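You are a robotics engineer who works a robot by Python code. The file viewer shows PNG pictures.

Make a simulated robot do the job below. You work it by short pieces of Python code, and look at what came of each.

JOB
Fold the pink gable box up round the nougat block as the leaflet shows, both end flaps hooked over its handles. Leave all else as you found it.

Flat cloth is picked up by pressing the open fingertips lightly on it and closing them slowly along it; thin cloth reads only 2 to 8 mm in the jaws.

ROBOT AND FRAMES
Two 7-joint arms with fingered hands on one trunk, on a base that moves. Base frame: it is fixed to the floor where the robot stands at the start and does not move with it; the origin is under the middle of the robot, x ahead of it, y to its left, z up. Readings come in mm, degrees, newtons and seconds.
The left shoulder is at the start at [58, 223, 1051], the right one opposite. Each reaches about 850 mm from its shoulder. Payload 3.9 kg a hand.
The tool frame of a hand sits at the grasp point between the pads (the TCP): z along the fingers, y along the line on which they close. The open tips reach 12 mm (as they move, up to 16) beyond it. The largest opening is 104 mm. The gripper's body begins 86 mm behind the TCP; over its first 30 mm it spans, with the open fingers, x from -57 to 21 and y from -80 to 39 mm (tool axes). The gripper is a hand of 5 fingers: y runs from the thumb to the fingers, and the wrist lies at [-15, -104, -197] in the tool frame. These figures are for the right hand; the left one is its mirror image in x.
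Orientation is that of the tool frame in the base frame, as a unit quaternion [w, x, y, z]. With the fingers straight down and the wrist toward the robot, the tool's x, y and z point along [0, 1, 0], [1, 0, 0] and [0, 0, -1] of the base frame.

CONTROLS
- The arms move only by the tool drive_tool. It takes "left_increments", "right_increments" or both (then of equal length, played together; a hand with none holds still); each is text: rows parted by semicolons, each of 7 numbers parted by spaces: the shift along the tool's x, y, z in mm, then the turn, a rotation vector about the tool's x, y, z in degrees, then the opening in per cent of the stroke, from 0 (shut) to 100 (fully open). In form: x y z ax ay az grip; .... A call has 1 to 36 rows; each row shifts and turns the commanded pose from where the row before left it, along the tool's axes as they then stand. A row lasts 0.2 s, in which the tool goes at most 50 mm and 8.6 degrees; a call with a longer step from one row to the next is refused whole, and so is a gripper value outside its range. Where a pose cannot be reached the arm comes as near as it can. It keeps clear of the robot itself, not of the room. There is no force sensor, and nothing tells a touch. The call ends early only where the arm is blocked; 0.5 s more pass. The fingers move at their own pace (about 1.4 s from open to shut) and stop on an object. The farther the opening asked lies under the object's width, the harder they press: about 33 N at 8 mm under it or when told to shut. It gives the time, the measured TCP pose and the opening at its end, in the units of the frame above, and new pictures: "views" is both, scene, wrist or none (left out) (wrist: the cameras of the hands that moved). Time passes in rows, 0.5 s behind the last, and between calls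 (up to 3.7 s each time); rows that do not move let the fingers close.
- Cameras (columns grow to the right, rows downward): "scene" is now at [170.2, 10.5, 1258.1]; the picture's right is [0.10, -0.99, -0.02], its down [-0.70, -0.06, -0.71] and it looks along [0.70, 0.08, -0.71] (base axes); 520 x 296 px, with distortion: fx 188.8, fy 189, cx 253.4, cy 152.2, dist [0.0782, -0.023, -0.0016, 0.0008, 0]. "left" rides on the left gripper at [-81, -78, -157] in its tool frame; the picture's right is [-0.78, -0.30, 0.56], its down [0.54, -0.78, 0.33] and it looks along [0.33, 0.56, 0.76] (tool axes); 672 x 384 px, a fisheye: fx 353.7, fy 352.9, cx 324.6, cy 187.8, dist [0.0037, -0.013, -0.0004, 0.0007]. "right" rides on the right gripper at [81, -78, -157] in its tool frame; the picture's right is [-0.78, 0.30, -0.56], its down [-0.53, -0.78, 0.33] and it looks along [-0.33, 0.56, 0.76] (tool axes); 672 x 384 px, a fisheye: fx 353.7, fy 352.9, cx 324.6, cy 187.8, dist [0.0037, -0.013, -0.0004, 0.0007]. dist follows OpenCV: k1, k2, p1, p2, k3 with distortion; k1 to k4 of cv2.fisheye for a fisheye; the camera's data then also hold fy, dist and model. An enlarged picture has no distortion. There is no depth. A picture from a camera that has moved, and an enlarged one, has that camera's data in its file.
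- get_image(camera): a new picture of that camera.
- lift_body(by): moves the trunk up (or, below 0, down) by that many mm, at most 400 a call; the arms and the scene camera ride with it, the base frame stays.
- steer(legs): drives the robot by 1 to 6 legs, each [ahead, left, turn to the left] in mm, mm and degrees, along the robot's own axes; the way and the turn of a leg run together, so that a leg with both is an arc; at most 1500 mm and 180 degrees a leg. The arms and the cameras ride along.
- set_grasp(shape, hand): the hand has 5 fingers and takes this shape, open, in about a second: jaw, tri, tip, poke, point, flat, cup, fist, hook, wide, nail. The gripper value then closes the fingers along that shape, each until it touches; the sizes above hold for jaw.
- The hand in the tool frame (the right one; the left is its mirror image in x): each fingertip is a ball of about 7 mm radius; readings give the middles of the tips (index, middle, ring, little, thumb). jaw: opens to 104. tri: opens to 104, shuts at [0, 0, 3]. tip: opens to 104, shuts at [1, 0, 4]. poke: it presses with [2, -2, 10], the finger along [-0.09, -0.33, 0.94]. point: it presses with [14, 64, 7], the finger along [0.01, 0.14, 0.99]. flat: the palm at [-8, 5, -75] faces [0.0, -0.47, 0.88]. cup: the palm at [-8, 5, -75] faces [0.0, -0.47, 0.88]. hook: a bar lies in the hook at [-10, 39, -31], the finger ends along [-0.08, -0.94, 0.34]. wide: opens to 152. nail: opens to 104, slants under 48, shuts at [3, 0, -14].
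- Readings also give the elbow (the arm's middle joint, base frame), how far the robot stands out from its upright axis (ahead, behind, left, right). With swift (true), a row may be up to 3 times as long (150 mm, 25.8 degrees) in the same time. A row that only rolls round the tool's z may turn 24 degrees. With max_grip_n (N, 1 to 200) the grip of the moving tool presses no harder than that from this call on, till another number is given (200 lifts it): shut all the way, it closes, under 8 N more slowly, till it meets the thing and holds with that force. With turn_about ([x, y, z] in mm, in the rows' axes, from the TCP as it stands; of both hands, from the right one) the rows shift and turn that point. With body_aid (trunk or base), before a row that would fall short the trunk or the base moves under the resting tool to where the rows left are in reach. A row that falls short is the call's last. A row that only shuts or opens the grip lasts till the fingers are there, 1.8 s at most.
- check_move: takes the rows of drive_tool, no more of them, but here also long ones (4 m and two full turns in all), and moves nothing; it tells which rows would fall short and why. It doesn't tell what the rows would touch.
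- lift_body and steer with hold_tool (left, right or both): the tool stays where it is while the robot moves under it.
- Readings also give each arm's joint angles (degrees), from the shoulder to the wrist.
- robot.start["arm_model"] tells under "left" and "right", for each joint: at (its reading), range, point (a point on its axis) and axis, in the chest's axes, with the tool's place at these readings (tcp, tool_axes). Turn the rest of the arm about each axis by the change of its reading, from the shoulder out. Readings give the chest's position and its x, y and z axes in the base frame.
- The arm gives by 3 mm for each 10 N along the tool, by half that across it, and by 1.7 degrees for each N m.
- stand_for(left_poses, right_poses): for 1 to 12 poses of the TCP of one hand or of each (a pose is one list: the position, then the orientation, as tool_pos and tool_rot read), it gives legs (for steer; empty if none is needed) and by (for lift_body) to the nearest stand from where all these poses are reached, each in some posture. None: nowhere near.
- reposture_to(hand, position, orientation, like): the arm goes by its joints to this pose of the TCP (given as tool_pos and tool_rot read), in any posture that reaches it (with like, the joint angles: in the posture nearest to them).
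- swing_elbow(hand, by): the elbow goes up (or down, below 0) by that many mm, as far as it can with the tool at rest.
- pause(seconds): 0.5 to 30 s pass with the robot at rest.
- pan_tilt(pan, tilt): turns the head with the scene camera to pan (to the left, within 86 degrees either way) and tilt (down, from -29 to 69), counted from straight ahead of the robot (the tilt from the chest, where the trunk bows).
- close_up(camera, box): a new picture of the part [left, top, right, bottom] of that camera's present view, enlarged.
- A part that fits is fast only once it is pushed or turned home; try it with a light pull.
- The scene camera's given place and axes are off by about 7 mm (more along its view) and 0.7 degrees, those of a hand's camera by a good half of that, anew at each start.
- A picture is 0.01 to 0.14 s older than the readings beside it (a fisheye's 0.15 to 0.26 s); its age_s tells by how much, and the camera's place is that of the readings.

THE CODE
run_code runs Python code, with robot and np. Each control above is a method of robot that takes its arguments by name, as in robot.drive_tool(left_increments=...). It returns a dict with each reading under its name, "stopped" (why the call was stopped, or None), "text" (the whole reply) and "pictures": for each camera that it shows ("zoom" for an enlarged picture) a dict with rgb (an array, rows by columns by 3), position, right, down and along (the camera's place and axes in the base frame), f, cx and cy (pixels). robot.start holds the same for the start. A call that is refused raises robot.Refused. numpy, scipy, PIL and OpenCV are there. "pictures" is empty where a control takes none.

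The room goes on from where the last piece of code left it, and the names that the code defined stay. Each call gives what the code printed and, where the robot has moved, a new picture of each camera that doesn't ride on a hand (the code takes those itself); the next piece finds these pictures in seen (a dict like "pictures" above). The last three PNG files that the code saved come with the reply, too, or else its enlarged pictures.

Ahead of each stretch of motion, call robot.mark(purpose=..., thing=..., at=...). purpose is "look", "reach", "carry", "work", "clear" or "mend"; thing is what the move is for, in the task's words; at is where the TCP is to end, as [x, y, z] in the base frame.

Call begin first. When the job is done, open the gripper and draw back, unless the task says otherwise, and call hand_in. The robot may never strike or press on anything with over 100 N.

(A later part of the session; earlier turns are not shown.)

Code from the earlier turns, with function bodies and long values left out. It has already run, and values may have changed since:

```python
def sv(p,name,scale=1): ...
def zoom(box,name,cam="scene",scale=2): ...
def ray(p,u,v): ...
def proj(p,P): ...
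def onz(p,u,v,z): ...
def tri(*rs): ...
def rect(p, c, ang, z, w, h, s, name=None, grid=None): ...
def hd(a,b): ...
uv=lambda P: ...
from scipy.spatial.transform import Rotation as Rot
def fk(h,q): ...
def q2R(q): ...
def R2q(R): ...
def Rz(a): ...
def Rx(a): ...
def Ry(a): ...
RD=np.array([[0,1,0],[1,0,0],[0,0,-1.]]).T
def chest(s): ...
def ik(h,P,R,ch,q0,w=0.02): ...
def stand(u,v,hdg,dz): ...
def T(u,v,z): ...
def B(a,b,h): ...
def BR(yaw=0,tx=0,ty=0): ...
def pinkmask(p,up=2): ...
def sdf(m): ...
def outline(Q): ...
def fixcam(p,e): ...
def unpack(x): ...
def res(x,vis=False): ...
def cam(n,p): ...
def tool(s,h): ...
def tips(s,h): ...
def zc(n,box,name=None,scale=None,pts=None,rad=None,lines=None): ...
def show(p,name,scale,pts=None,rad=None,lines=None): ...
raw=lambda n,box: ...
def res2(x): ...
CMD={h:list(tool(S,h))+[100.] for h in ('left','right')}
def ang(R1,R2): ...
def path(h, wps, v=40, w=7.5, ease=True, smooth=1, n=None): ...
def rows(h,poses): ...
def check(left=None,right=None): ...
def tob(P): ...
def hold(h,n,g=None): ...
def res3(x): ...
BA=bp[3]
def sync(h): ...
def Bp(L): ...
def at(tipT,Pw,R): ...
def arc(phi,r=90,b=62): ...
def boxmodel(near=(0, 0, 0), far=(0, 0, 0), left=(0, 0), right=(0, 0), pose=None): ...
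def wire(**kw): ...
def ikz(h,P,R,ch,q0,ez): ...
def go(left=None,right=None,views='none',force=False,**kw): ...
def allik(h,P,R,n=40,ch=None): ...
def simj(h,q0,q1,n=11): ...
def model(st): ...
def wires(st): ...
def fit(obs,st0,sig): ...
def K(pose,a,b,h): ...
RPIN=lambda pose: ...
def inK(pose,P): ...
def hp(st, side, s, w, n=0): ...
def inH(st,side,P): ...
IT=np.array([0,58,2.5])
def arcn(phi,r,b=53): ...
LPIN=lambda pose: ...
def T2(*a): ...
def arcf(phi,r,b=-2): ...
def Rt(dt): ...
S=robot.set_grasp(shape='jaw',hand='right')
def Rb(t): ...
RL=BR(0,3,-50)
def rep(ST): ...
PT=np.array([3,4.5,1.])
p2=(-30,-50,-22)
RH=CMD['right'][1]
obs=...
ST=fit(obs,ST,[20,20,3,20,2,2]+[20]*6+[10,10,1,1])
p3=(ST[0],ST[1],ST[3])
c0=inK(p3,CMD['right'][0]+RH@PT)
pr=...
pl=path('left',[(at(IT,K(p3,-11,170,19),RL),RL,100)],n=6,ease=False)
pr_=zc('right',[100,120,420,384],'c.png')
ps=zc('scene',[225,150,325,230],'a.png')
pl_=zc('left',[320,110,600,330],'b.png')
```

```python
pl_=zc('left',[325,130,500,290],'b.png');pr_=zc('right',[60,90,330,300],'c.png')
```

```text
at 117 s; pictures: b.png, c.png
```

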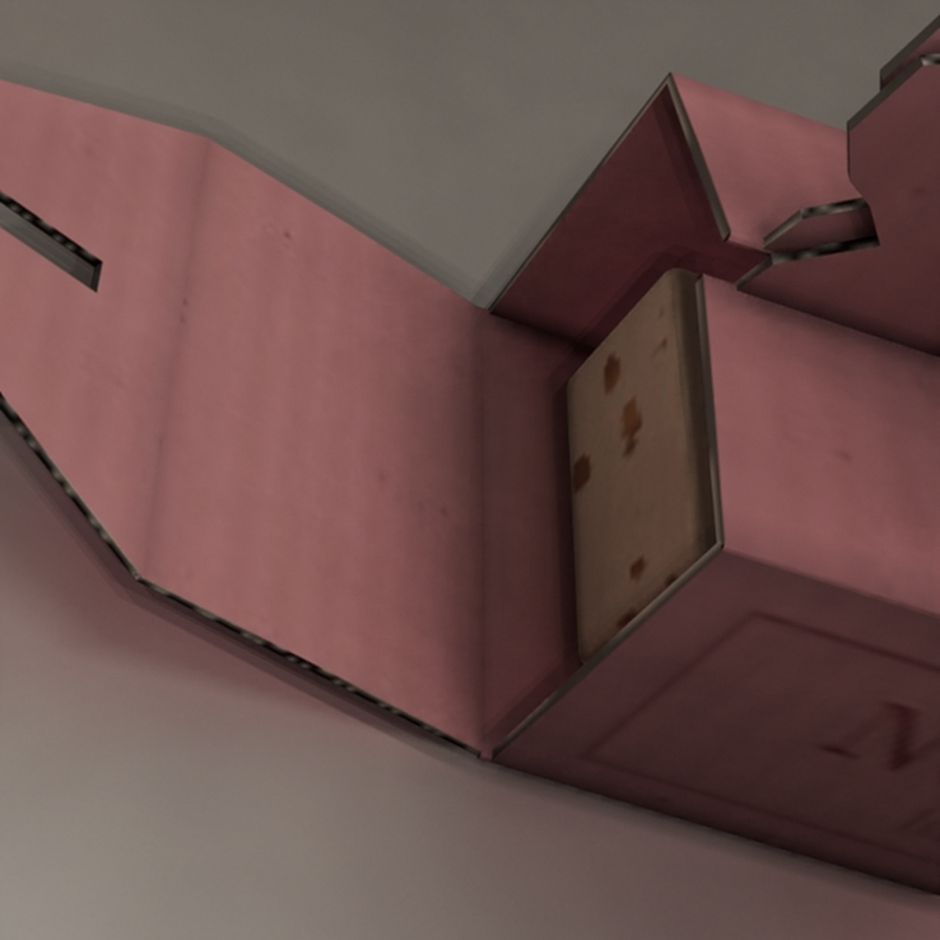

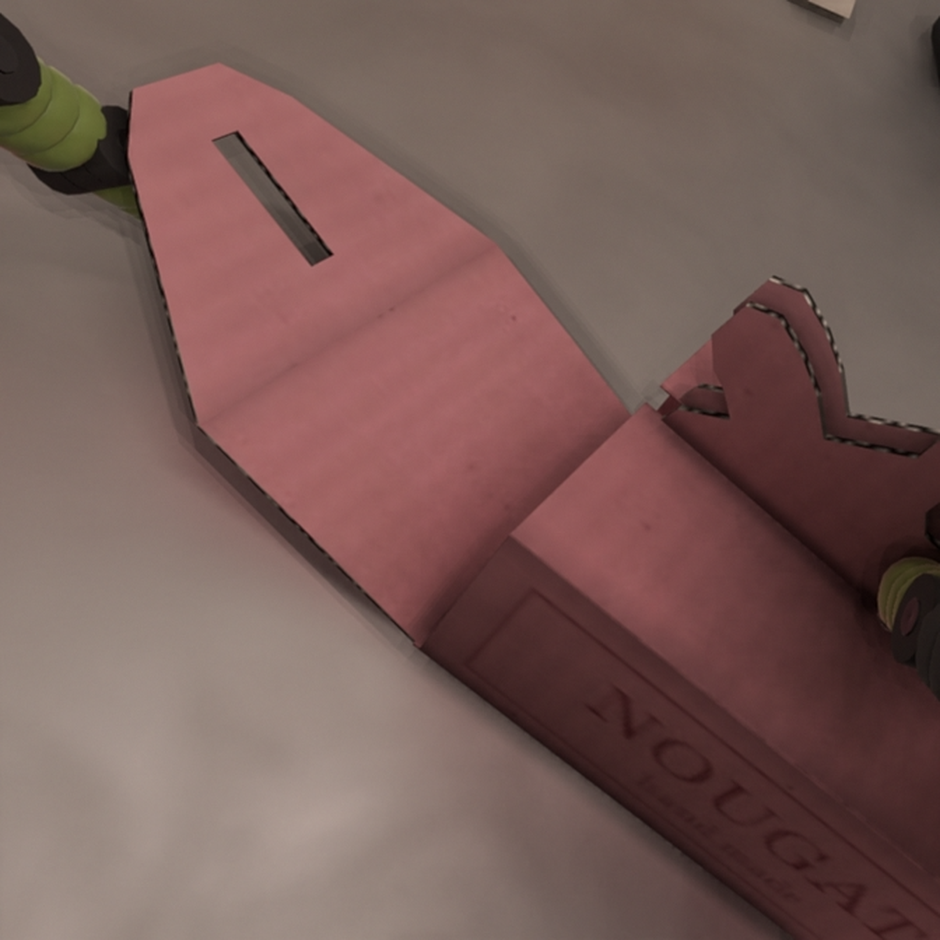

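```python
def T3(*a,pose=None):
    X,e=tri(*[ray(p,(q[0]+.5)/sc-.5,(q[1]+.5)/sc-.5) for p,sc,q in a]);return inK(pose or p3,X).round(1),round(max(e),1)
for k,(a,b) in {'floorFL':((487,309),(632,415)),'floorNL':((484,757),(418,645)),'nearWallTop':((723,545),(510,535)),'nearRoofIn':((703,275),(647,405)),'farRoofIn':((729,237),(663,385)),
 'nearNotch':((879,244),(730,416)),'nearShoulder':((773,263),(682,412)),'gabFar':((212,138),(495,242)),'gabNear':((136,576),(197,426)),'slotLowFar':((102,262),(333,255)),'slotLowNear':((97,291),(312,266)),'nearEarCorner':((922,64),(746,304))}.items():
    print(k,T3((pl_,1.4,a),(pr_,1.4,b)))
print('farWallTop on b=74.6');o,d=ray(pl_,671/1.4,73/1.4);o=inK(p3,o);d=d@Rz(BA+p3[2]);print(o+d*(75-o[1])/d[1])
for nm,q in (('nearWallTop',(723,545)),('nearRoofIn',(703,275)),('farRoofIn',(729,237)),('floorFL',(492,312)),('floorNL',(494,757))):
    o,d=ray(pl_,q[0]/1.4,q[1]/1.4);o=inK(p3,o);d=d@Rz(BA+p3[2]);print(nm,(o+d*(75-o[1])/d[1]).round(1))
print(inK(p3,tips(S,'right')).round(1),inK(p3,tips(S,'left')[0]))
```

```text
floorFL (array([34.5, 78.4,  8.3]), 0.1)
floorNL (array([-41.5,  75.7,   1.5]), 0.8)
nearWallTop (array([-39.4,  74.9,  56. ]), 1.1)
nearRoofIn (array([ 1. , 74.4, 57.2]), 1.0)
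farRoofIn (array([ 2.5, 74.6, 63.2]), 0.8)
nearNotch (array([ 0.1, 60.7, 71.7]), 0.5)
nearShoulder (array([ 1.2, 68.3, 62.5]), 0.9)
gabFar (array([ 37.8, 130.5,  21.2]), 0.6)
gabNear (array([-41.1, 131.3,  18.5]), 1.0)
slotLowFar (array([  1.8, 144.4,  25.5]), 0.8)
slotLowNear (array([ -3.6, 144.3,  25.6]), 0.8)
nearEarCorner (array([ 1.7, 72.3, 95.2]), 0.7)
farWallTop on b=74.6
[41.92 75.   56.45]
nearWallTop [-38.3  75.   56.2]
nearRoofIn [ 1.3 75.  58.2]
farRoofIn [ 2.8 75.  64. ]
floorFL [39.2 75.   3.5]
floorNL [-41.   75.    2.9]
[[  7.8  10.5  70.2]
 [  9.4  -4.8  70.7]
 [  9.4 -20.2  74.7]
 [ 14.8 -35.5  86.3]
 [ -3.9   6.8  73.1]] [-11.97 170.16  18.82]
at 117 s; pictures: none, as the robot has not moved
```

```python
c0=inK(p3,CMD['right'][0]);print(c0,inK(p3,tool(S,'right')[0]))
RH2=CMD['right'][1]@Rx(8.5)
CMD['right'][2]=6
pr=path('right',[(K(p3,c0[0]+3.6,c0[1],63),RH2,6)],n=5,ease=False)
pr+=[pr[-1]]*2
robot.mark(purpose="work",thing="roof and handles of the pink gable box",at=pr[-1][0].round().tolist())
go(right=pr);print(S['right_fingertips'],inK(p3,tips(S,'right')).round(1))
```

```text
[-4.52  4.66 65.22] [-4.29  3.99 71.45]
right t 118.4 rows 7 box [-32.2 -39.9  69. ] err [0.7 1.6 6. ] rot [-0.6  0.6 -0.2] open 7.8 q [  90    1 -101  102 -128  100  -58] elbow v [ 580. -220.] 1139
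[[5.4, 12.1, 4.3], [-11.4, 9.7, 3.0], [-27.6, 7.0, -0.1], [-41.7, 10.2, -12.8], [2.0, -3.7, 0.3]] [[  9.8  14.3  65.1]
 [ 11.   -2.7  66.2]
 [ 11.6 -19.1  69.2]
 [ 17.3 -32.4  81.9]
 [ -5.    7.6  68.5]]
at 119 s; pictures: scene
```

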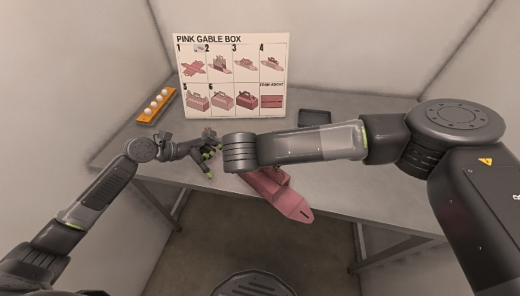

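```python
pl_=zc('left',[365,115,560,290],'b.png');pr_=zc('right',[150,130,400,350],'c.png')
```

```text
at 120 s; pictures: b.png, c.png
```

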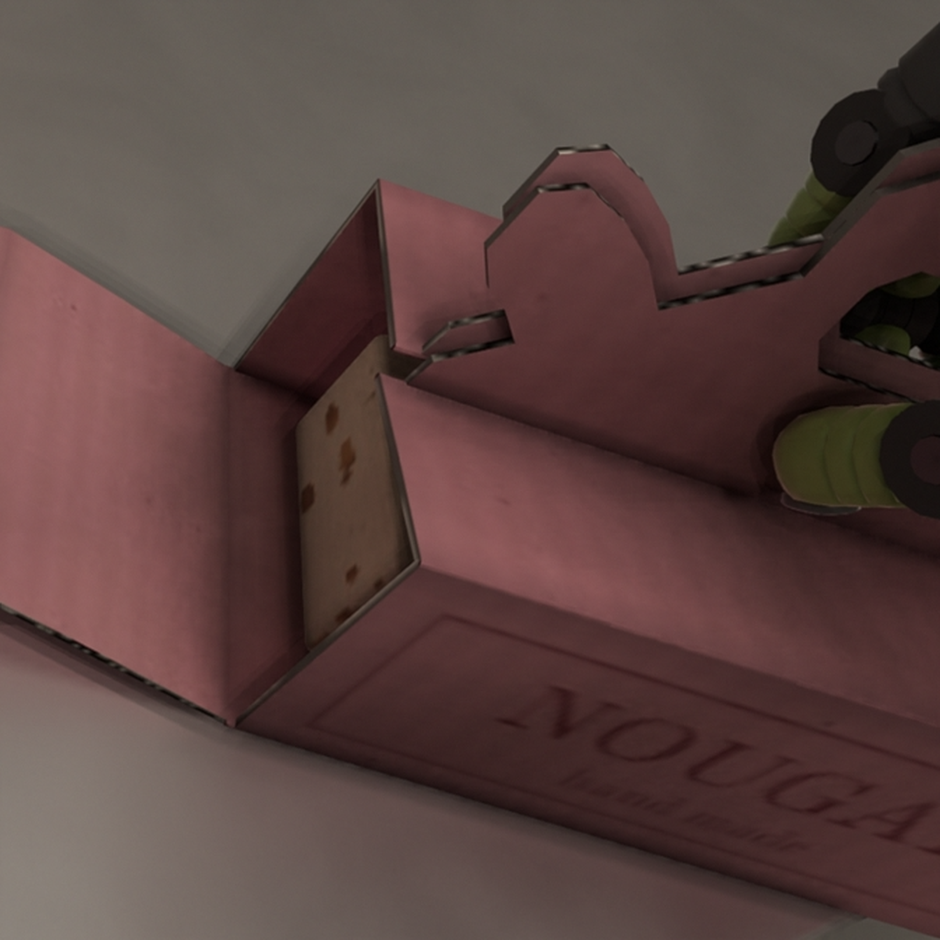

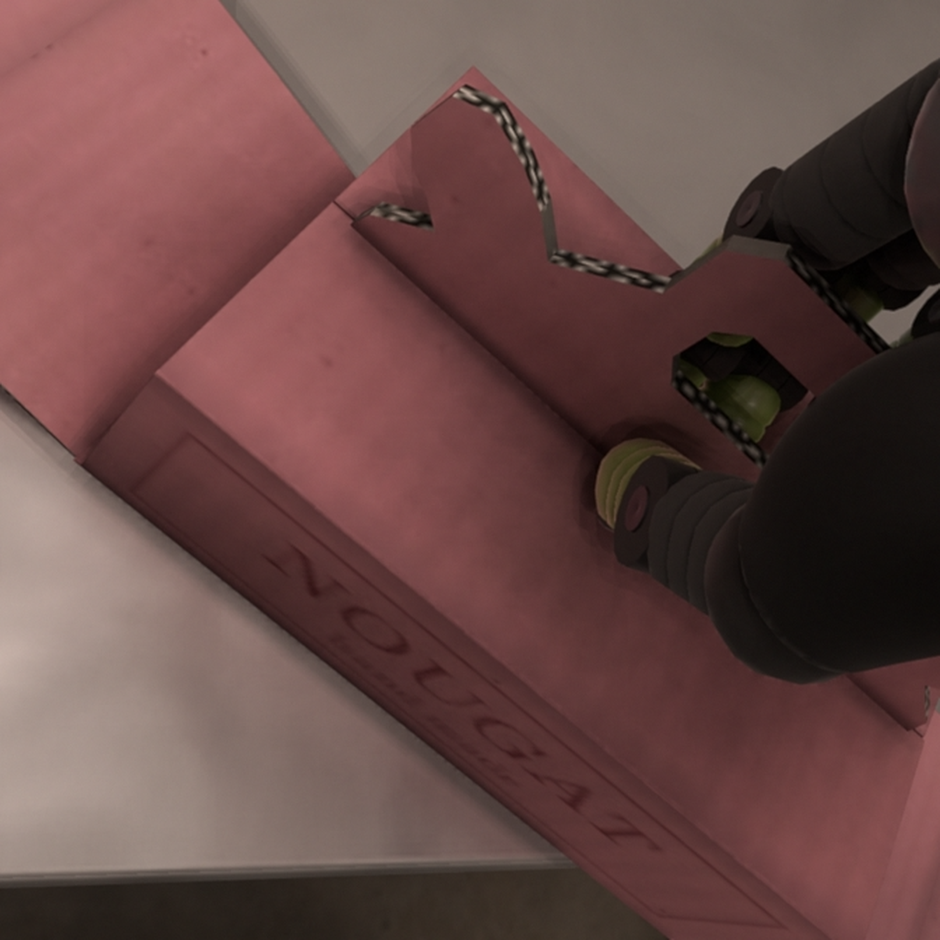

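```python
pl_=zc('left',[365,115,560,290],'b.png');pr_=zc('right',[150,130,400,350],'c.png');print(pl_['age_s'],pr_['age_s'])
```

```text
0.218 0.193
at 122 s; pictures: b.png, c.png
```

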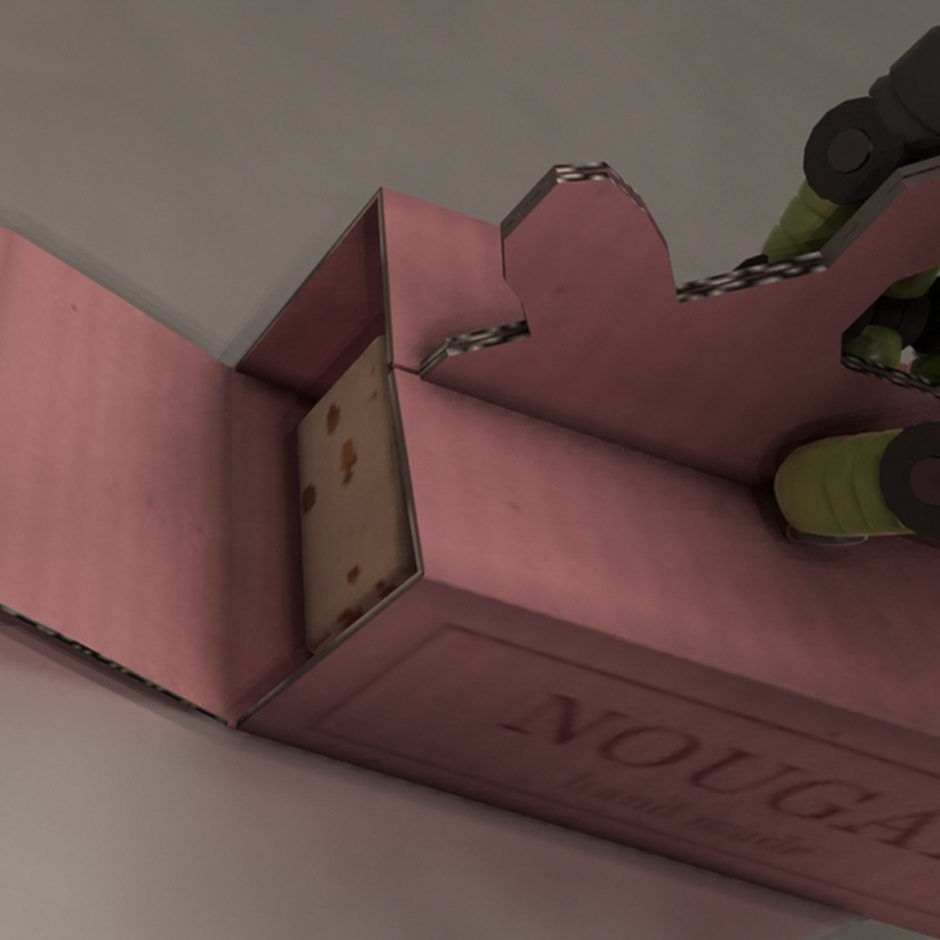

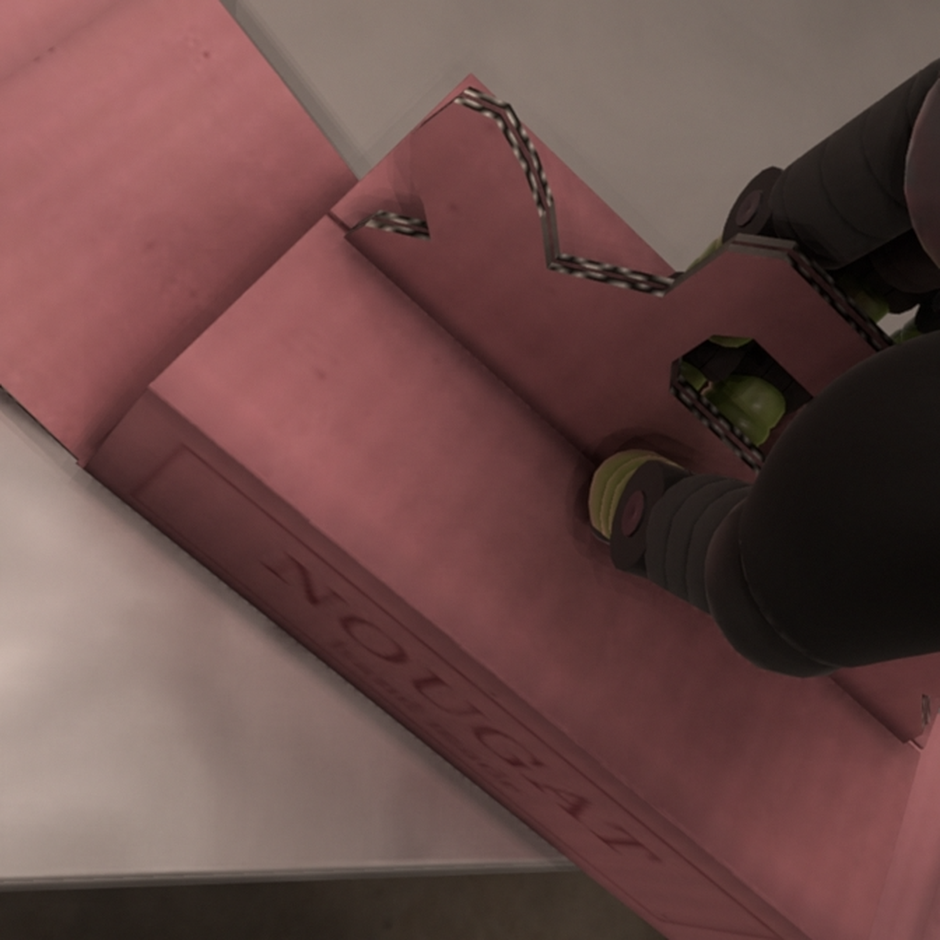

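```python
S=robot.pause(seconds=0.5);print(S['right_fingertips'],S['right_opening'],inK(p3,tips(S,'right')).round(1),inK(p3,tool(S,'right')[0]-CMD['right'][0]+K(p3,0,0,0)))
pl_=zc('left',[365,115,560,290],'b.png');pr_=zc('right',[150,130,400,350],'c.png')
for k,(a,b) in {'floorNL':((233,727),(80,464)),'nearWallTop':((423,574),(148,385)),'farWallTop':((382,187),(471,74)),'nearRoofIn':((393,370),(327,215)),'nearNotch':((530,334),(429,238)),'nearInner':((678,303),(548,267)),'nearEarCorner':((554,182),(455,99)),'nearNeck':((828,268),(662,295))}.items():
    print(k,T3((pl_,1.4,a),(pr_,1.4,b)))
```

```text
[[6.3, 9.5, 4.1], [-10.8, 9.7, 4.1], [-27.4, 9.0, 0.5], [-41.7, 10.2, -12.8], [0.5, -8.6, 2.6]] 5.9 [[  7.9  14.9  62.9]
 [ 11.6  -1.8  62.9]
 [ 14.3 -18.2  66.4]
 [ 18.1 -32.   79.8]
 [ -8.7   5.4  63.8]] [0.69 2.04 3.65]
floorNL (array([-40.6,  76.7,  -0.2]), 0.2)
nearWallTop (array([-41.3,  76.1,  54.7]), 0.7)
farWallTop (array([41.1, 75.7, 54.4]), 0.8)
nearRoofIn (array([-0.5, 75.7, 52. ]), 0.5)
nearNotch (array([ 0.4, 61.7, 66.7]), 0.8)
nearInner (array([ 3.1, 45.8, 78.9]), 0.6)
nearEarCorner (array([ 6.1, 73.3, 89.3]), 0.7)
nearNeck (array([ 4.7, 31.8, 91.4]), 0.7)
at 126 s; pictures: scene, b.png, c.png
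```

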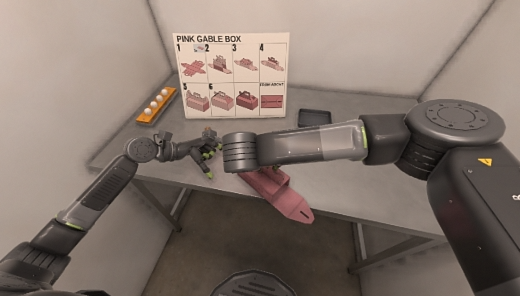

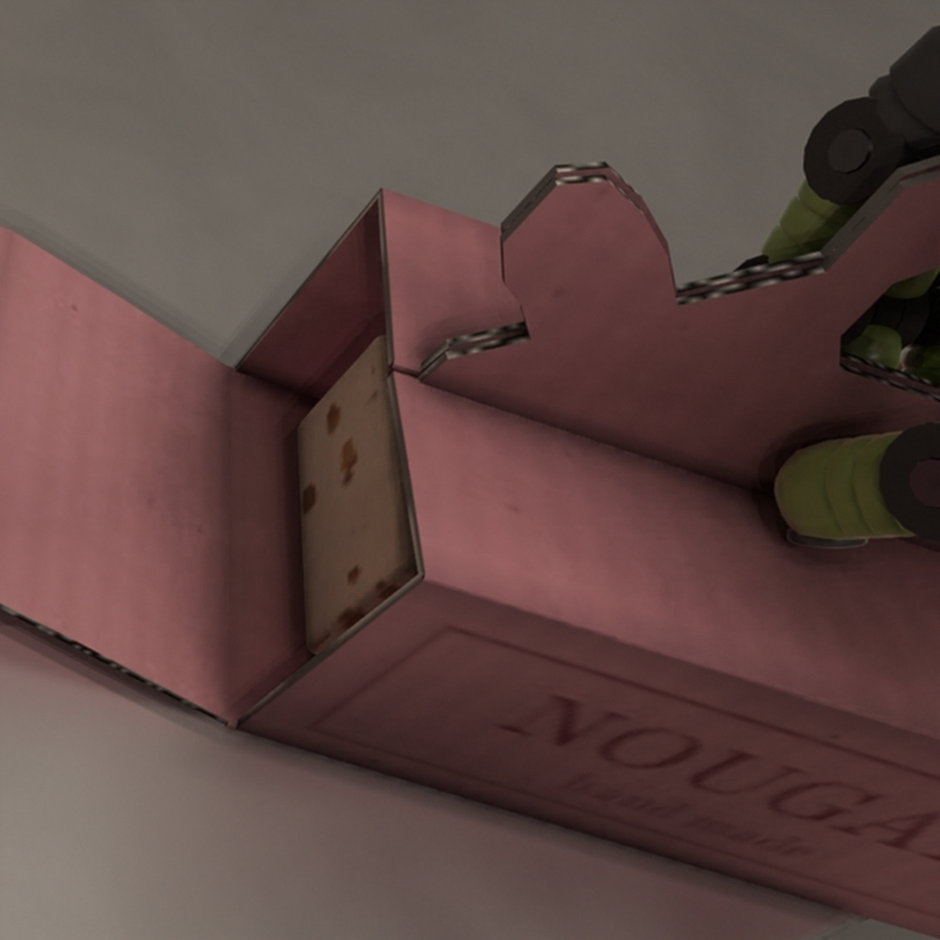

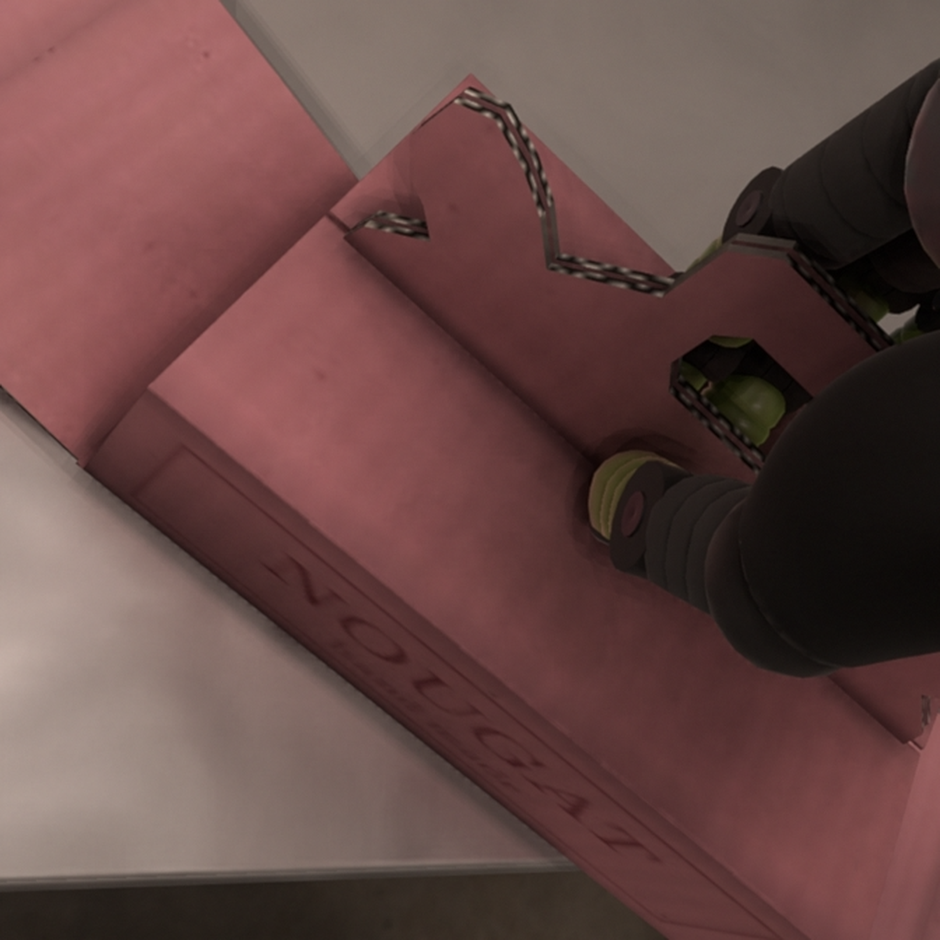

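```python
P_,R_=CMD['right'][:2]
print(np.degrees(Rot.from_matrix(BR(p3[2]).T@R_).as_rotvec()))
PV=np.array([2,0.5,3.5]);c0=inK(p3,P_+R_@PV);print(c0)
RH3=BR(p3[2],-3.5)
pr=path('right',[(at(PV,K(p3,c0[0]-0.8,c0[1]-2,c0[2]+0.5),RH3),RH3,6)],n=6,ease=False)
pr+=[pr[-1]]
go(right=pr);S=robot.pause(seconds=0.5);print(S['right_fingertips'],inK(p3,tips(S,'right')).round(1))
pl_=zc('left',[365,115,560,290],'b.png');pr_=zc('right',[150,130,400,350],'c.png')
```

```text
[ -1.48  -0.17 -11.87]
[-0.75  6.71 59.5 ]
right t 129.3 rows 7 box [-33.7 -40.7  66.1] err [1.3 1.9 2.6] rot [-0.4  0.6 -0.2] open 6.0 q [  88   -2  -99   98 -128  109  -50] elbow v [ 579. -200.] 1122
[[5.4, 9.0, 4.1], [-10.8, 9.7, 4.1], [-27.4, 9.0, 0.5], [-42.1, 11.8, -12.3], [0.9, -8.6, 3.8]] [[  7.3  10.5  62.6]
 [  8.   -5.7  62.5]
 [  7.2 -22.4  65.9]
 [  9.2 -37.2  78.7]
 [-10.3   5.9  61.7]]
at 131 s; pictures: scene, b.png, c.png
```

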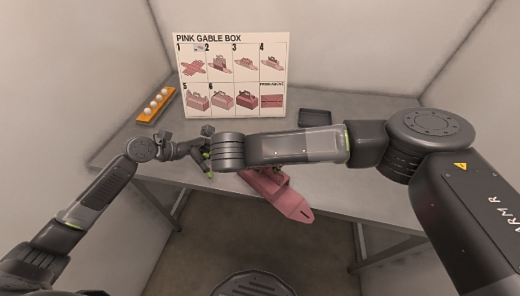

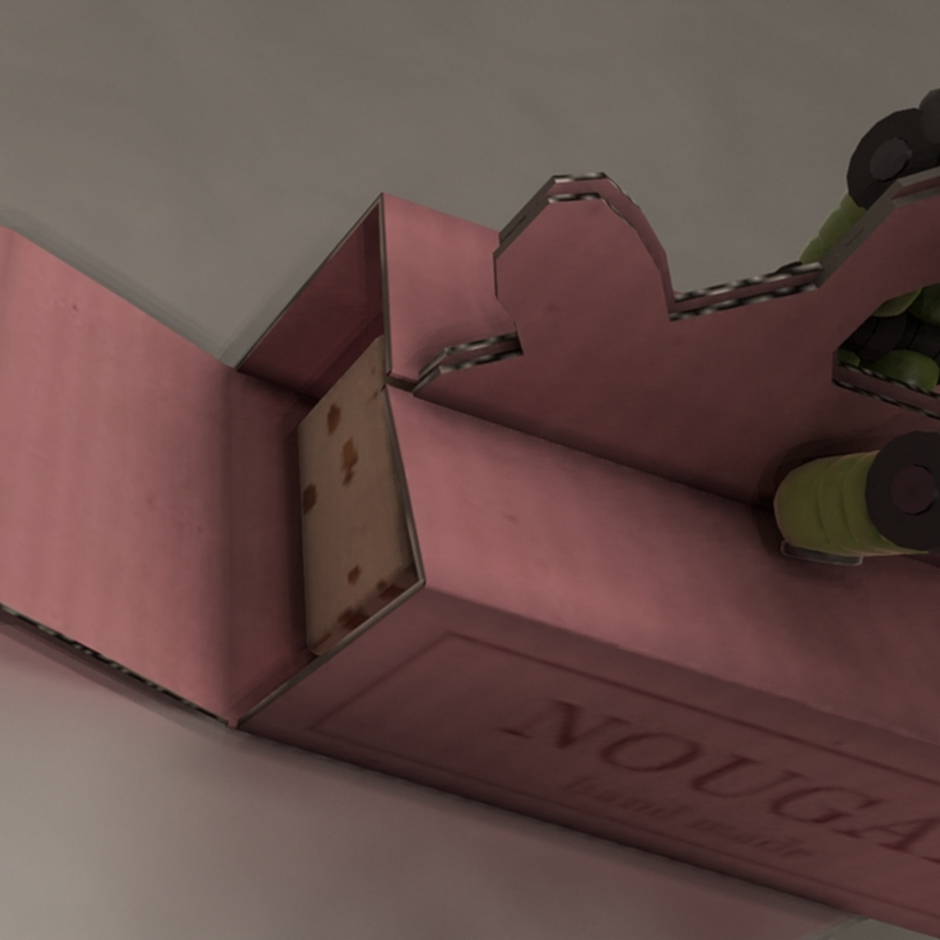

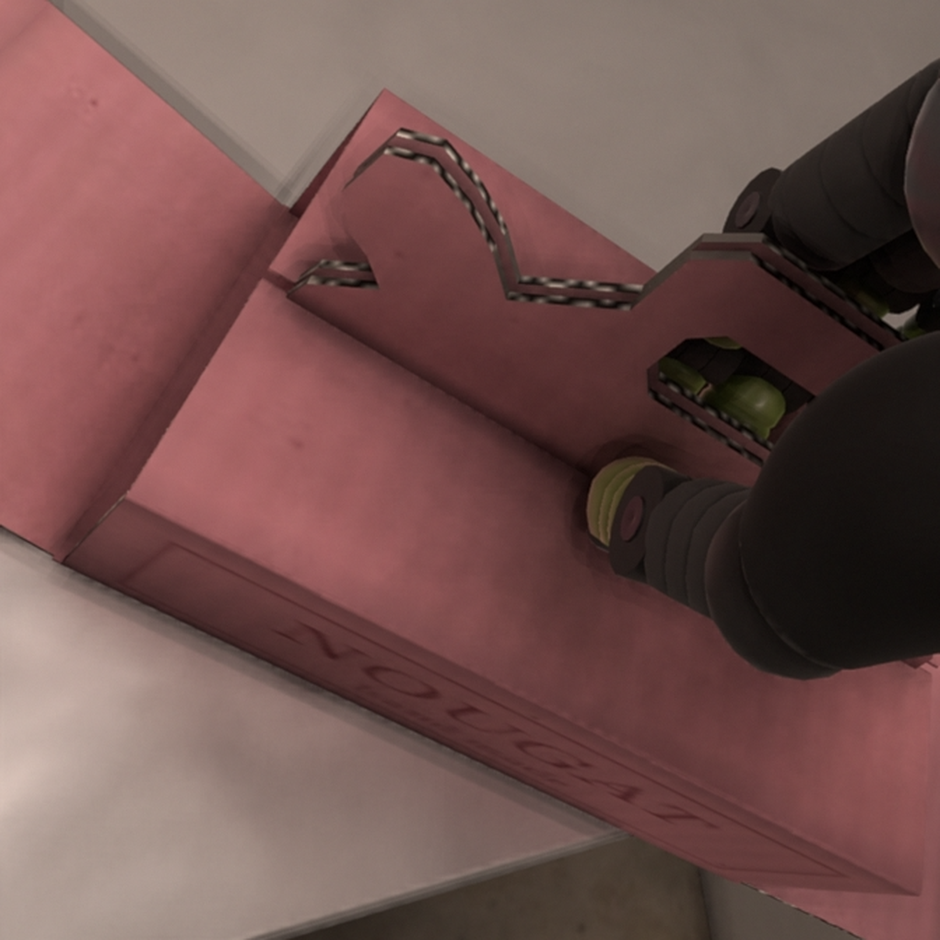

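```python
for k,(a,b) in {'floorNL':((233,727),(59,561)),'floorFL':((236,370),(290,209)),'nearWallTop':((427,584),(129,497)),'farWallTop':((384,193),(385,88)),'nearRoofIn':((387,386),(263,279)),'farRoofIn':((391,376),(268,270)),'nearBase':((414,395),(287,296)),'nearNotch':((524,352),(380,289)),'nearInner':((670,321),(506,301)),'farInner':((674,297),(519,281)),'nearEarCorner':((548,203),(382,152)),'farEarCorner':((554,175),(400,128)),'nearNeck':((820,291),(631,309)),'nearTop':((893,205),(690,254)),'farTop':((901,180),(702,233))}.items():
    print(k,T3((pl_,1.4,a),(pr_,1.4,b)))
```

```text
floorNL (array([-40.4,  76.1,  -1.1]), 0.4)
floorFL (array([41.6, 75.5, -0.3]), 0.5)
nearWallTop (array([-42.6,  75.5,  54.4]), 0.6)
farWallTop (array([39.1, 75.6, 54.7]), 0.8)
nearRoofIn (array([-2.6, 75.5, 50. ]), 0.7)
farRoofIn (array([-1.6, 75.7, 51.5]), 0.6)
nearBase (array([-3.3, 71.2, 50.6]), 0.7)
nearNotch (array([-1.6, 61.3, 64.5]), 0.9)
nearInner (array([ 0.3, 46.2, 77.1]), 0.9)
farInner (array([ 3.5, 46.2, 79. ]), 1.0)
nearEarCorner (array([ 3.1, 73.4, 87.6]), 0.8)
farEarCorner (array([ 6.8, 73.2, 89.6]), 0.9)
nearNeck (array([ 2.5, 31.6, 89.1]), 0.4)
nearTop (array([  5.9,  32. , 103. ]), 0.7)
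farTop (array([  8.1,  32.5, 105.6]), 0.7)
at 131 s; pictures: none, as the robot has not moved
```

```python
P_,R_=CMD['right'][:2];c0=inK(p3,P_+R_@PV);print(c0)
RH4=BR(p3[2],-11)
CMD['right'][2]=0
pr=path('right',[(at(PV,K(p3,c0[0]-2,c0[1],c0[2]+2),RH4),RH4,0)],n=6,ease=False)
pr+=[pr[-1]]
go(right=pr,max_grip_n=22);S=robot.pause(seconds=0.5);print(S['right_fingertips'],S['right_opening'],inK(p3,tips(S,'right')).round(1))
pl_=zc('left',[365,115,560,290],'b.png');pr_=zc('right',[150,130,400,350],'c.png')
```

```text
[-1.55  4.71 60.  ]
right t 134.2 rows 7 box [-35.2 -40.   68.2] err [2.  1.5 2.8] rot [-0.1  0.3 -0.3] open 4.3 q [  86   -5 -100   98 -134  115  -49] elbow v [ 577. -183.] 1110
[[4.0, 7.9, 3.2], [-11.7, 8.5, 3.2], [-27.8, 7.9, -0.7], [-42.7, 9.6, -11.9], [1.3, -5.3, 0.5]] 4.3 [[  4.8   9.4  66.6]
 [  5.5  -6.3  66.6]
 [  4.2 -22.5  70.2]
 [  3.8 -37.4  81.4]
 [ -8.6   6.6  66.6]]
at 136 s; pictures: scene, b.png, c.png
```

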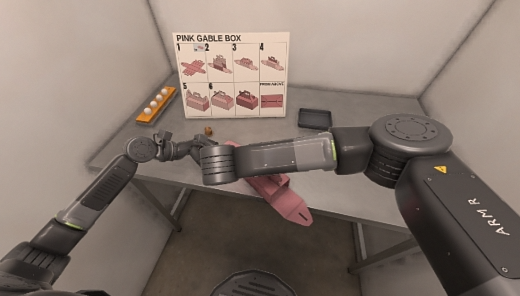

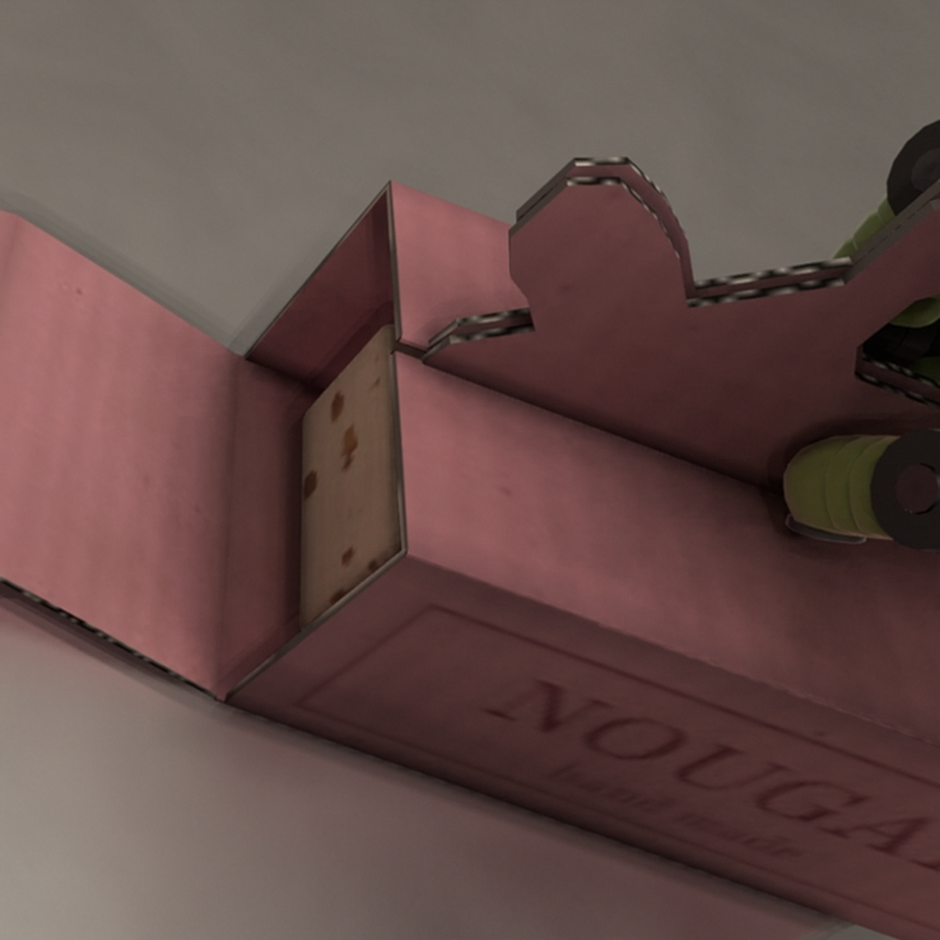

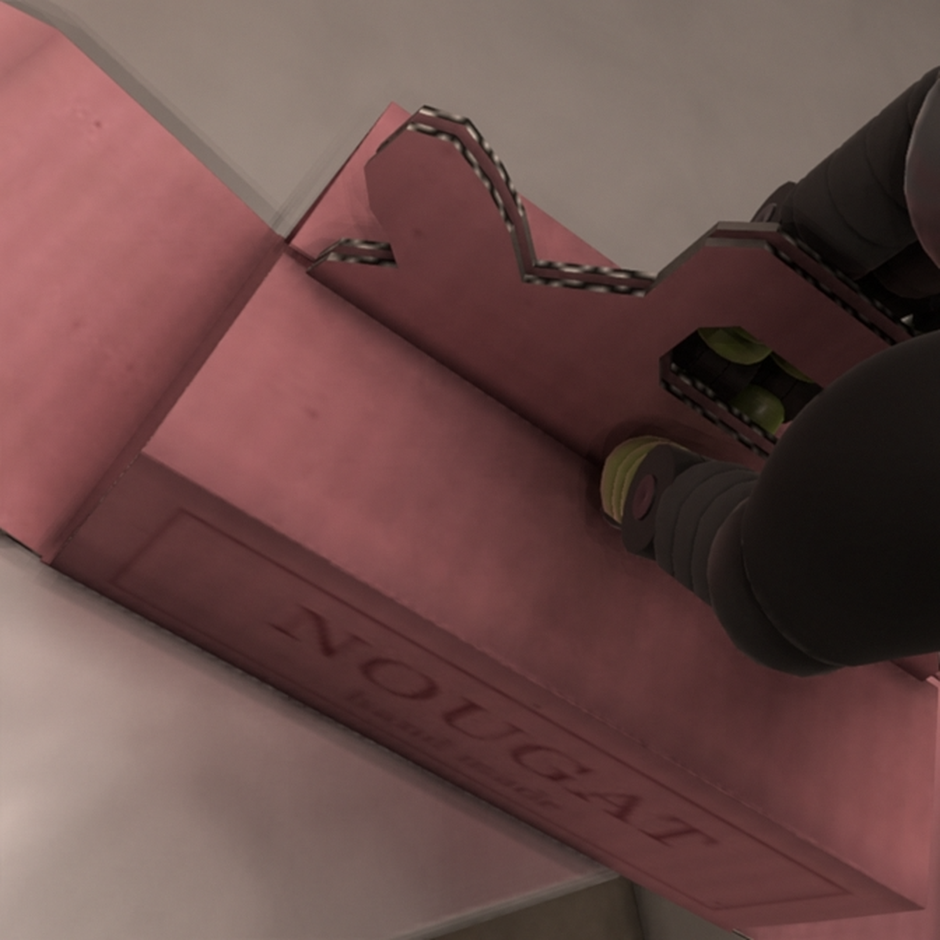

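```python
def X3(*a): return tri(*[ray(p,(q[0]+.5)/sc-.5,(q[1]+.5)/sc-.5) for p,sc,q in a])[0]
PTS={'floorNL':((222,701),(45,563)),'floorFL':((245,357),(283,239)),'nearWallTop':((407,554),(141,452)),'farWallTop':((391,181),(393,102)),'nearRoofIn':((395,352),(283,253)),'farRoofIn':((400,342),(289,243)),'nearBase':((425,363),(306,272)),'nearNotch':((535,330),(398,265)),'nearInner':((688,306),(524,283)),'farInner':((693,281),(537,263)),'nearEarCorner':((568,184),(405,127)),'farEarCorner':((576,158),(423,105)),'nearNeck':((848,285),(646,295))}
XX={k:X3((pl_,1.4,a),(pr_,1.4,b)) for k,(a,b) in PTS.items()}
NR=onz(pr_,713/1.4,926/1.4,XX['floorNL'][2]);print(tob(NR),np.linalg.norm(NR-XX['floorNL']))
y1=hd(XX['floorNL'],XX['floorFL'])-BA;y2=hd(NR,XX['floorNL'])-90-BA;print(y1,y2)
yw=(y1+2*y2)/3;mid=tob((XX['floorNL']+XX['floorFL'])/2)-Rz(yw)@[0,76,0];p4=(mid[0],mid[1],yw);print(p4)
for k in XX: print(k,inK(p4,XX[k]).round(1))
print(inK(p4,tips(S,'right')).round(1),inK(p4,tips(S,'left')[0]))
```

```text
[-105.27  -86.41   -1.83] 147.02215551971537
-30.86710419080941 -30.932902478844877
(np.float64(-33.049751155610835), np.float64(-46.83403950951275), np.float64(-30.910969716166388))
floorNL [-41.6  76.   -1.8]
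floorFL [41.6 76.  -1.5]
nearWallTop [-43.4  75.3  53.1]
farWallTop [40.9 75.4 52.4]
nearRoofIn [-2.1 75.5 51.9]
farRoofIn [-1.2 75.6 53.6]
nearBase [-3.4 70.9 53.1]
nearNotch [-2.3 60.7 66.1]
nearInner [-1.1 44.7 78.8]
farInner [ 2.3 44.7 80.6]
nearEarCorner [-1.3 73.  90.7]
farEarCorner [ 2.4 72.8 92.7]
nearNeck [-0.9 30.1 91.6]
[[  2.8   9.7  66.6]
 [  4.4  -6.   66.6]
 [  4.2 -22.1  70.2]
 [  4.7 -37.1  81.4]
 [-10.5   6.1  66.6]] [-20.24 173.17  18.3 ]
at 136 s; pictures: none, as the robot has not moved
```

```python
def RLh(pose,gam,beta,roll,sg=1): return Rz(BA+pose[2]+sg*gam)@RD@Ry(-sg*(90-beta))@Rz(sg*roll)
def spheres(h,P,R):
    s=1 if h=='right' else -1
    L=[((81,-78,-157),30),((45,-85,-165),14),((-15,-62,-140),42),((-15,-104,-197),58),((-18,-10,-100),38),((0,-60,-75),18),((-18,30,-78),30)]
    return [(P+R@(np.array(c)*[s,1,1]),r) for c,r in L]
def clear(pl,pr):
    A_,B_=spheres('left',*pl[:2]),spheres('right',*pr[:2])
    return min((round(np.linalg.norm(a-b)-ra-rb),i,j) for i,(a,ra) in enumerate(A_) for j,(b,rb) in enumerate(B_))
def arce(pose,phi,r,a,sg=1): return K(pose,a,sg*(76.5+r*np.cos(np.radians(phi))),-1+r*np.sin(np.radians(phi)))
def arcg(pose,lam,s,a,off=8,sg=1):
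    l=np.radians(lam);return K(pose,a,sg*(76-s*np.sin(l)+off*np.cos(l)),56+s*np.cos(l)+off*np.sin(l))
Rr=tool(S,'right')
for g,b,r in ((15,25,20),(15,25,35),(10,20,20),(20,25,40),(15,30,45)):
    R=RLh(p4,g,b,r);P=at(IT,arcg(p4,54,36,-14),R)
    q,e,pts=ik('left',P,R,chest(S),S['left_joint angles'])
    print(g,b,r,clear((P,R),Rr),np.round(q),round(e,1),'thumb',inK(p4,P+R@[0,-58,2]).round(),'DIP',inK(p4,P+R@[1,63.5,-13]).round(),'knuckle',inK(p4,P+R@[11,33,-36]).round(),inK(p4,P+R@[42,25,-55]).round(),'cam',inK(p4,P+R@[-81,-78,-157]).round())
print(np.degrees(Rot.from_matrix(RLh(p4,31,40,0).T@CMD['left'][1]).as_rotvec()))
```

```text
15 25 20 (46, 0, 0) [ 10.  29.  -3.  99. 106. -71. -13.] 0.0 thumb [-124.   40.   48.] DIP [-12.  66.  91.] knuckle [-44.  88.  83.] [-49. 118.  62.] cam [-198.  139.  178.]
15 25 35 (75, 0, 0) [ 14.  23.  -1.  88. 110. -81. -33.] 0.0 thumb [-113.   55.   24.] DIP [-12.  66.  92.] knuckle [-39.  91.  79.] [-36. 123.  60.] cam [-205.  155.  140.]
10 20 20 (60, 0, 0) [ 13.  26.  -3.  92. 110. -79. -16.] 0.0 thumb [-124.   46.   47.] DIP [-11.  67.  90.] knuckle [-41.  90.  79.] [-43. 119.  56.] cam [-191.  162.  166.]
20 25 40 (82, 0, 0) [ 11.  21.   1.  90. 110. -79. -37.] 0.0 thumb [-108.   51.   16.] DIP [-14.  65.  93.] knuckle [-41.  90.  78.] [-38. 122.  60.] cam [-214.  144.  128.]
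15 30 45 (84, 0, 0) [ 18.  23.  -2.  83. 110. -86. -44.] 0.0 thumb [-104.   70.   13.] DIP [-13.  64.  94.] knuckle [-35.  94.  81.] [-28. 127.  66.] cam [-203.  164.  130.]
[ 2.    0.   -2.24]
at 136 s; pictures: none, as the robot has not moved
```

```python
sync('left')
seq=((15,97,-17.5,30,39.5,-1),(22,96,-15.5,29,38,1),(31,95,-15,27,35.5,4),(41,94.5,-15,25,32.5,9),(51,94.5,-15,23,29.5,14),(61,94.5,-15,21.5,27,18),(70,94.5,-15,20.5,25.5,21),(77,94.5,-15,20,25,22),(82,94.5,-15,20,25,22),(84,94.5,-15,20,25,22))
pl=[]
for f,r,a,g,b,ro in seq:
    R=RLh(p4,g,b,ro);P=at(IT,arce(p4,f,r,a),R);pl.append((P,R,100))
    print(f,inK(p4,P+R@[0,-58,2]).round(),inK(p4,P+R@[42,25,-55]).round(),inK(p4,P+R@[58,0,-86]).round(),clear((P,R),Rr))
robot.mark(purpose="work",thing="left end flap of the pink gable box",at=pl[-1][0].round().tolist())
go(pl);S=robot.pause(seconds=0.5);print(inK(p4,tips(S,'left')[0]))
ST=np.array([p4[0],p4[1],-1,p4[2],0,0,89,181,90,91,180,88,86,94,0,0.])
pl_=zc('left',[260,110,520,340],'b.png',lines=wires(ST));pr_=zc('right',[150,130,400,350],'c.png',lines=wires(ST))
```

```text
15 [-117.  111.   26.] [-82. 215.  29.] [-121.  231.   36.] (42, 0, 0)
22 [-118.  111.   34.] [-78. 212.  37.] [-117.  231.   43.] (45, 0, 0)
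31 [-120.  110.   42.] [-75. 209.  45.] [-112.  230.   49.] (54, 0, 0)
41 [-123.  109.   46.] [-70. 203.  53.] [-105.  227.   53.] (66, 0, 0)
51 [-124.  105.   48.] [-64. 196.  58.] [-98. 222.  55.] (75, 0, 0)
61 [-124.   97.   50.] [-59. 184.  63.] [-91. 213.  57.] (79, 0, 0)
70 [-123.   88.   50.] [-56. 172.  66.] [-86. 202.  58.] (77, 0, 0)
77 [-123.   79.   52.] [-54. 162.  69.] [-83. 192.  60.] (72, 0, 0)
82 [-123.   71.   53.] [-54. 154.  70.] [-83. 184.  62.] (67, 0, 0)
84 [-123.   67.   54.] [-54. 151.  71.] [-83. 181.  62.] (64, 0, 0)
left t 139.2 rows 10 box [-54.   54.9  75.1] err [-1.8 -1.5  0.7] rot [-0.2 -0.3  0. ] open 99.4 q [  9  32  -2  99 109 -67 -15] elbow v [306. 390.] 880
[-16.4   84.88  94.16]
at 140 s; pictures: scene, b.png, c.png
```

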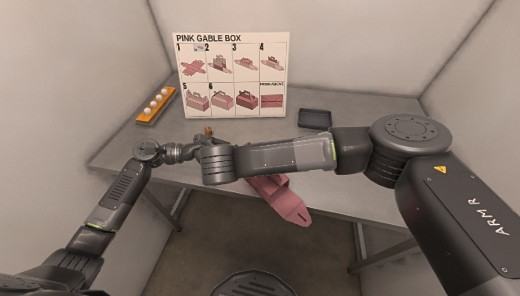

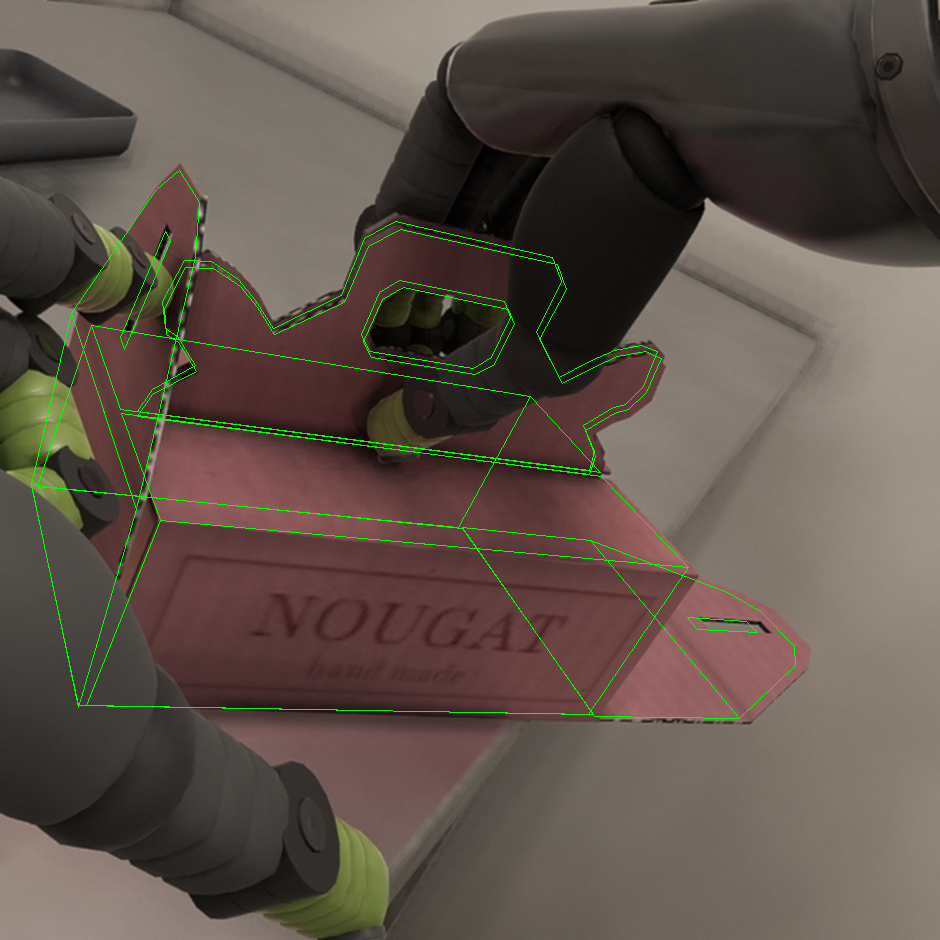

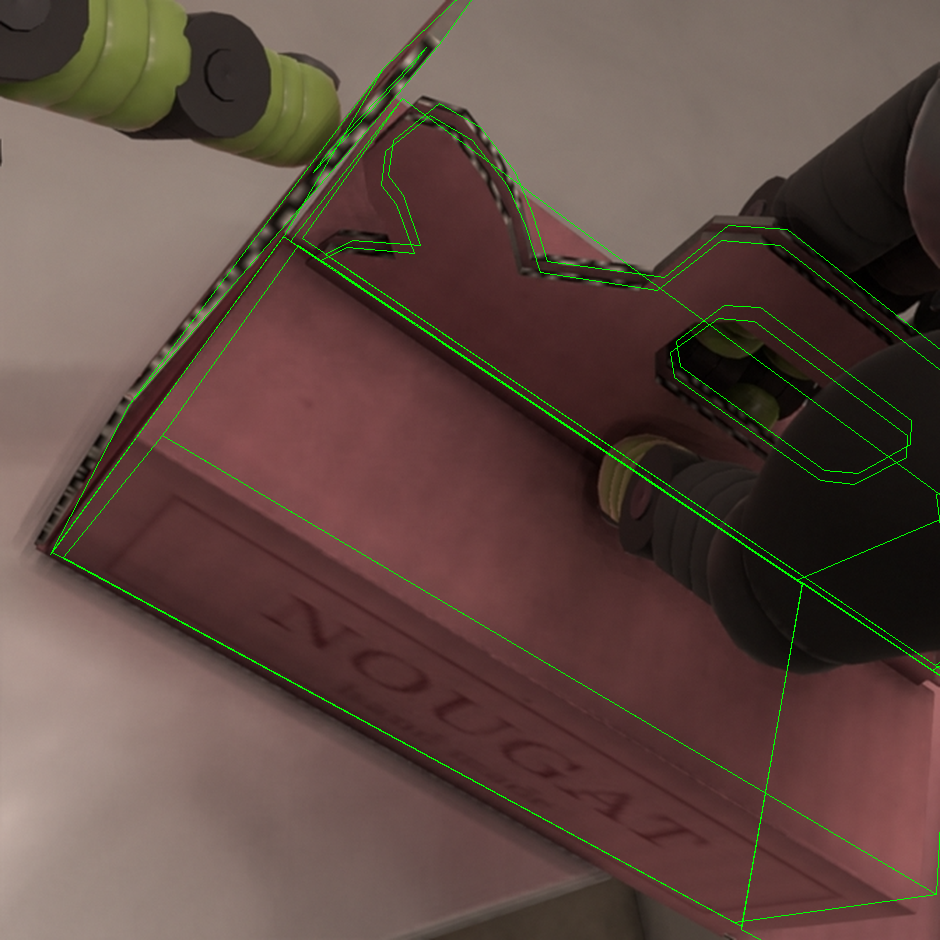

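```python
S=robot.pause(seconds=0.5)
print(S['text'])
import inspect
z1=zc('left',[260,110,520,340],'l.png')
z2=zc('right',[150,130,400,350],'r.png')
```

```text
t: 140.2
left_tool_pos: [657.0, -43.2, 894.7]
left_tool_rot: [0.345, 0.802, 0.255, -0.415]
left_opening: 99.4
left_shape: tip
left_fingertips: [[-0.2, 57.6, 1.8], [8.7, -4.2, -46.7], [24.0, -6.8, -54.8], [36.2, -8.0, -61.6], [-0.2, -58.9, 2.5]]
left_joint angles: [9.2, 32.2, -2.0, 98.6, 109.4, -67.2, -15.2]
left_elbow: [410.4, 285.3, 881.2]
right_tool_pos: [639.5, -137.9, 887.9]
right_tool_rot: [0.09, 0.933, 0.347, 0.036]
right_opening: 4.2
right_shape: jaw
right_fingertips: [[4.4, 8.2, 3.9], [-10.0, 8.5, 2.6], [-26.9, 8.1, -0.9], [-41.8, 9.7, -13.0], [1.3, -5.3, 0.5]]
right_joint angles: [85.6, -5.3, -100.4, 97.9, -133.8, 115.4, -49.2]
right_elbow: [497.2, -338.4, 1110.4]
trunk travel left (down, up): [-273.0, 118.0]
robot x, y, heading: [220.9, -71.9, -17.4]
stands out: [480.0, 383.0, 467.0, 280.0]
chest position: [207.1, -64.8, 1157.0]
chest axes: [[0.9525, -0.2999, -0.0535], [0.3003, 0.9539, -0.002], [0.0516, -0.0142, 0.9986]]
head pan, tilt: [12.0, 48.1]
at 140 s; pictures: scene, l.png, r.png
```

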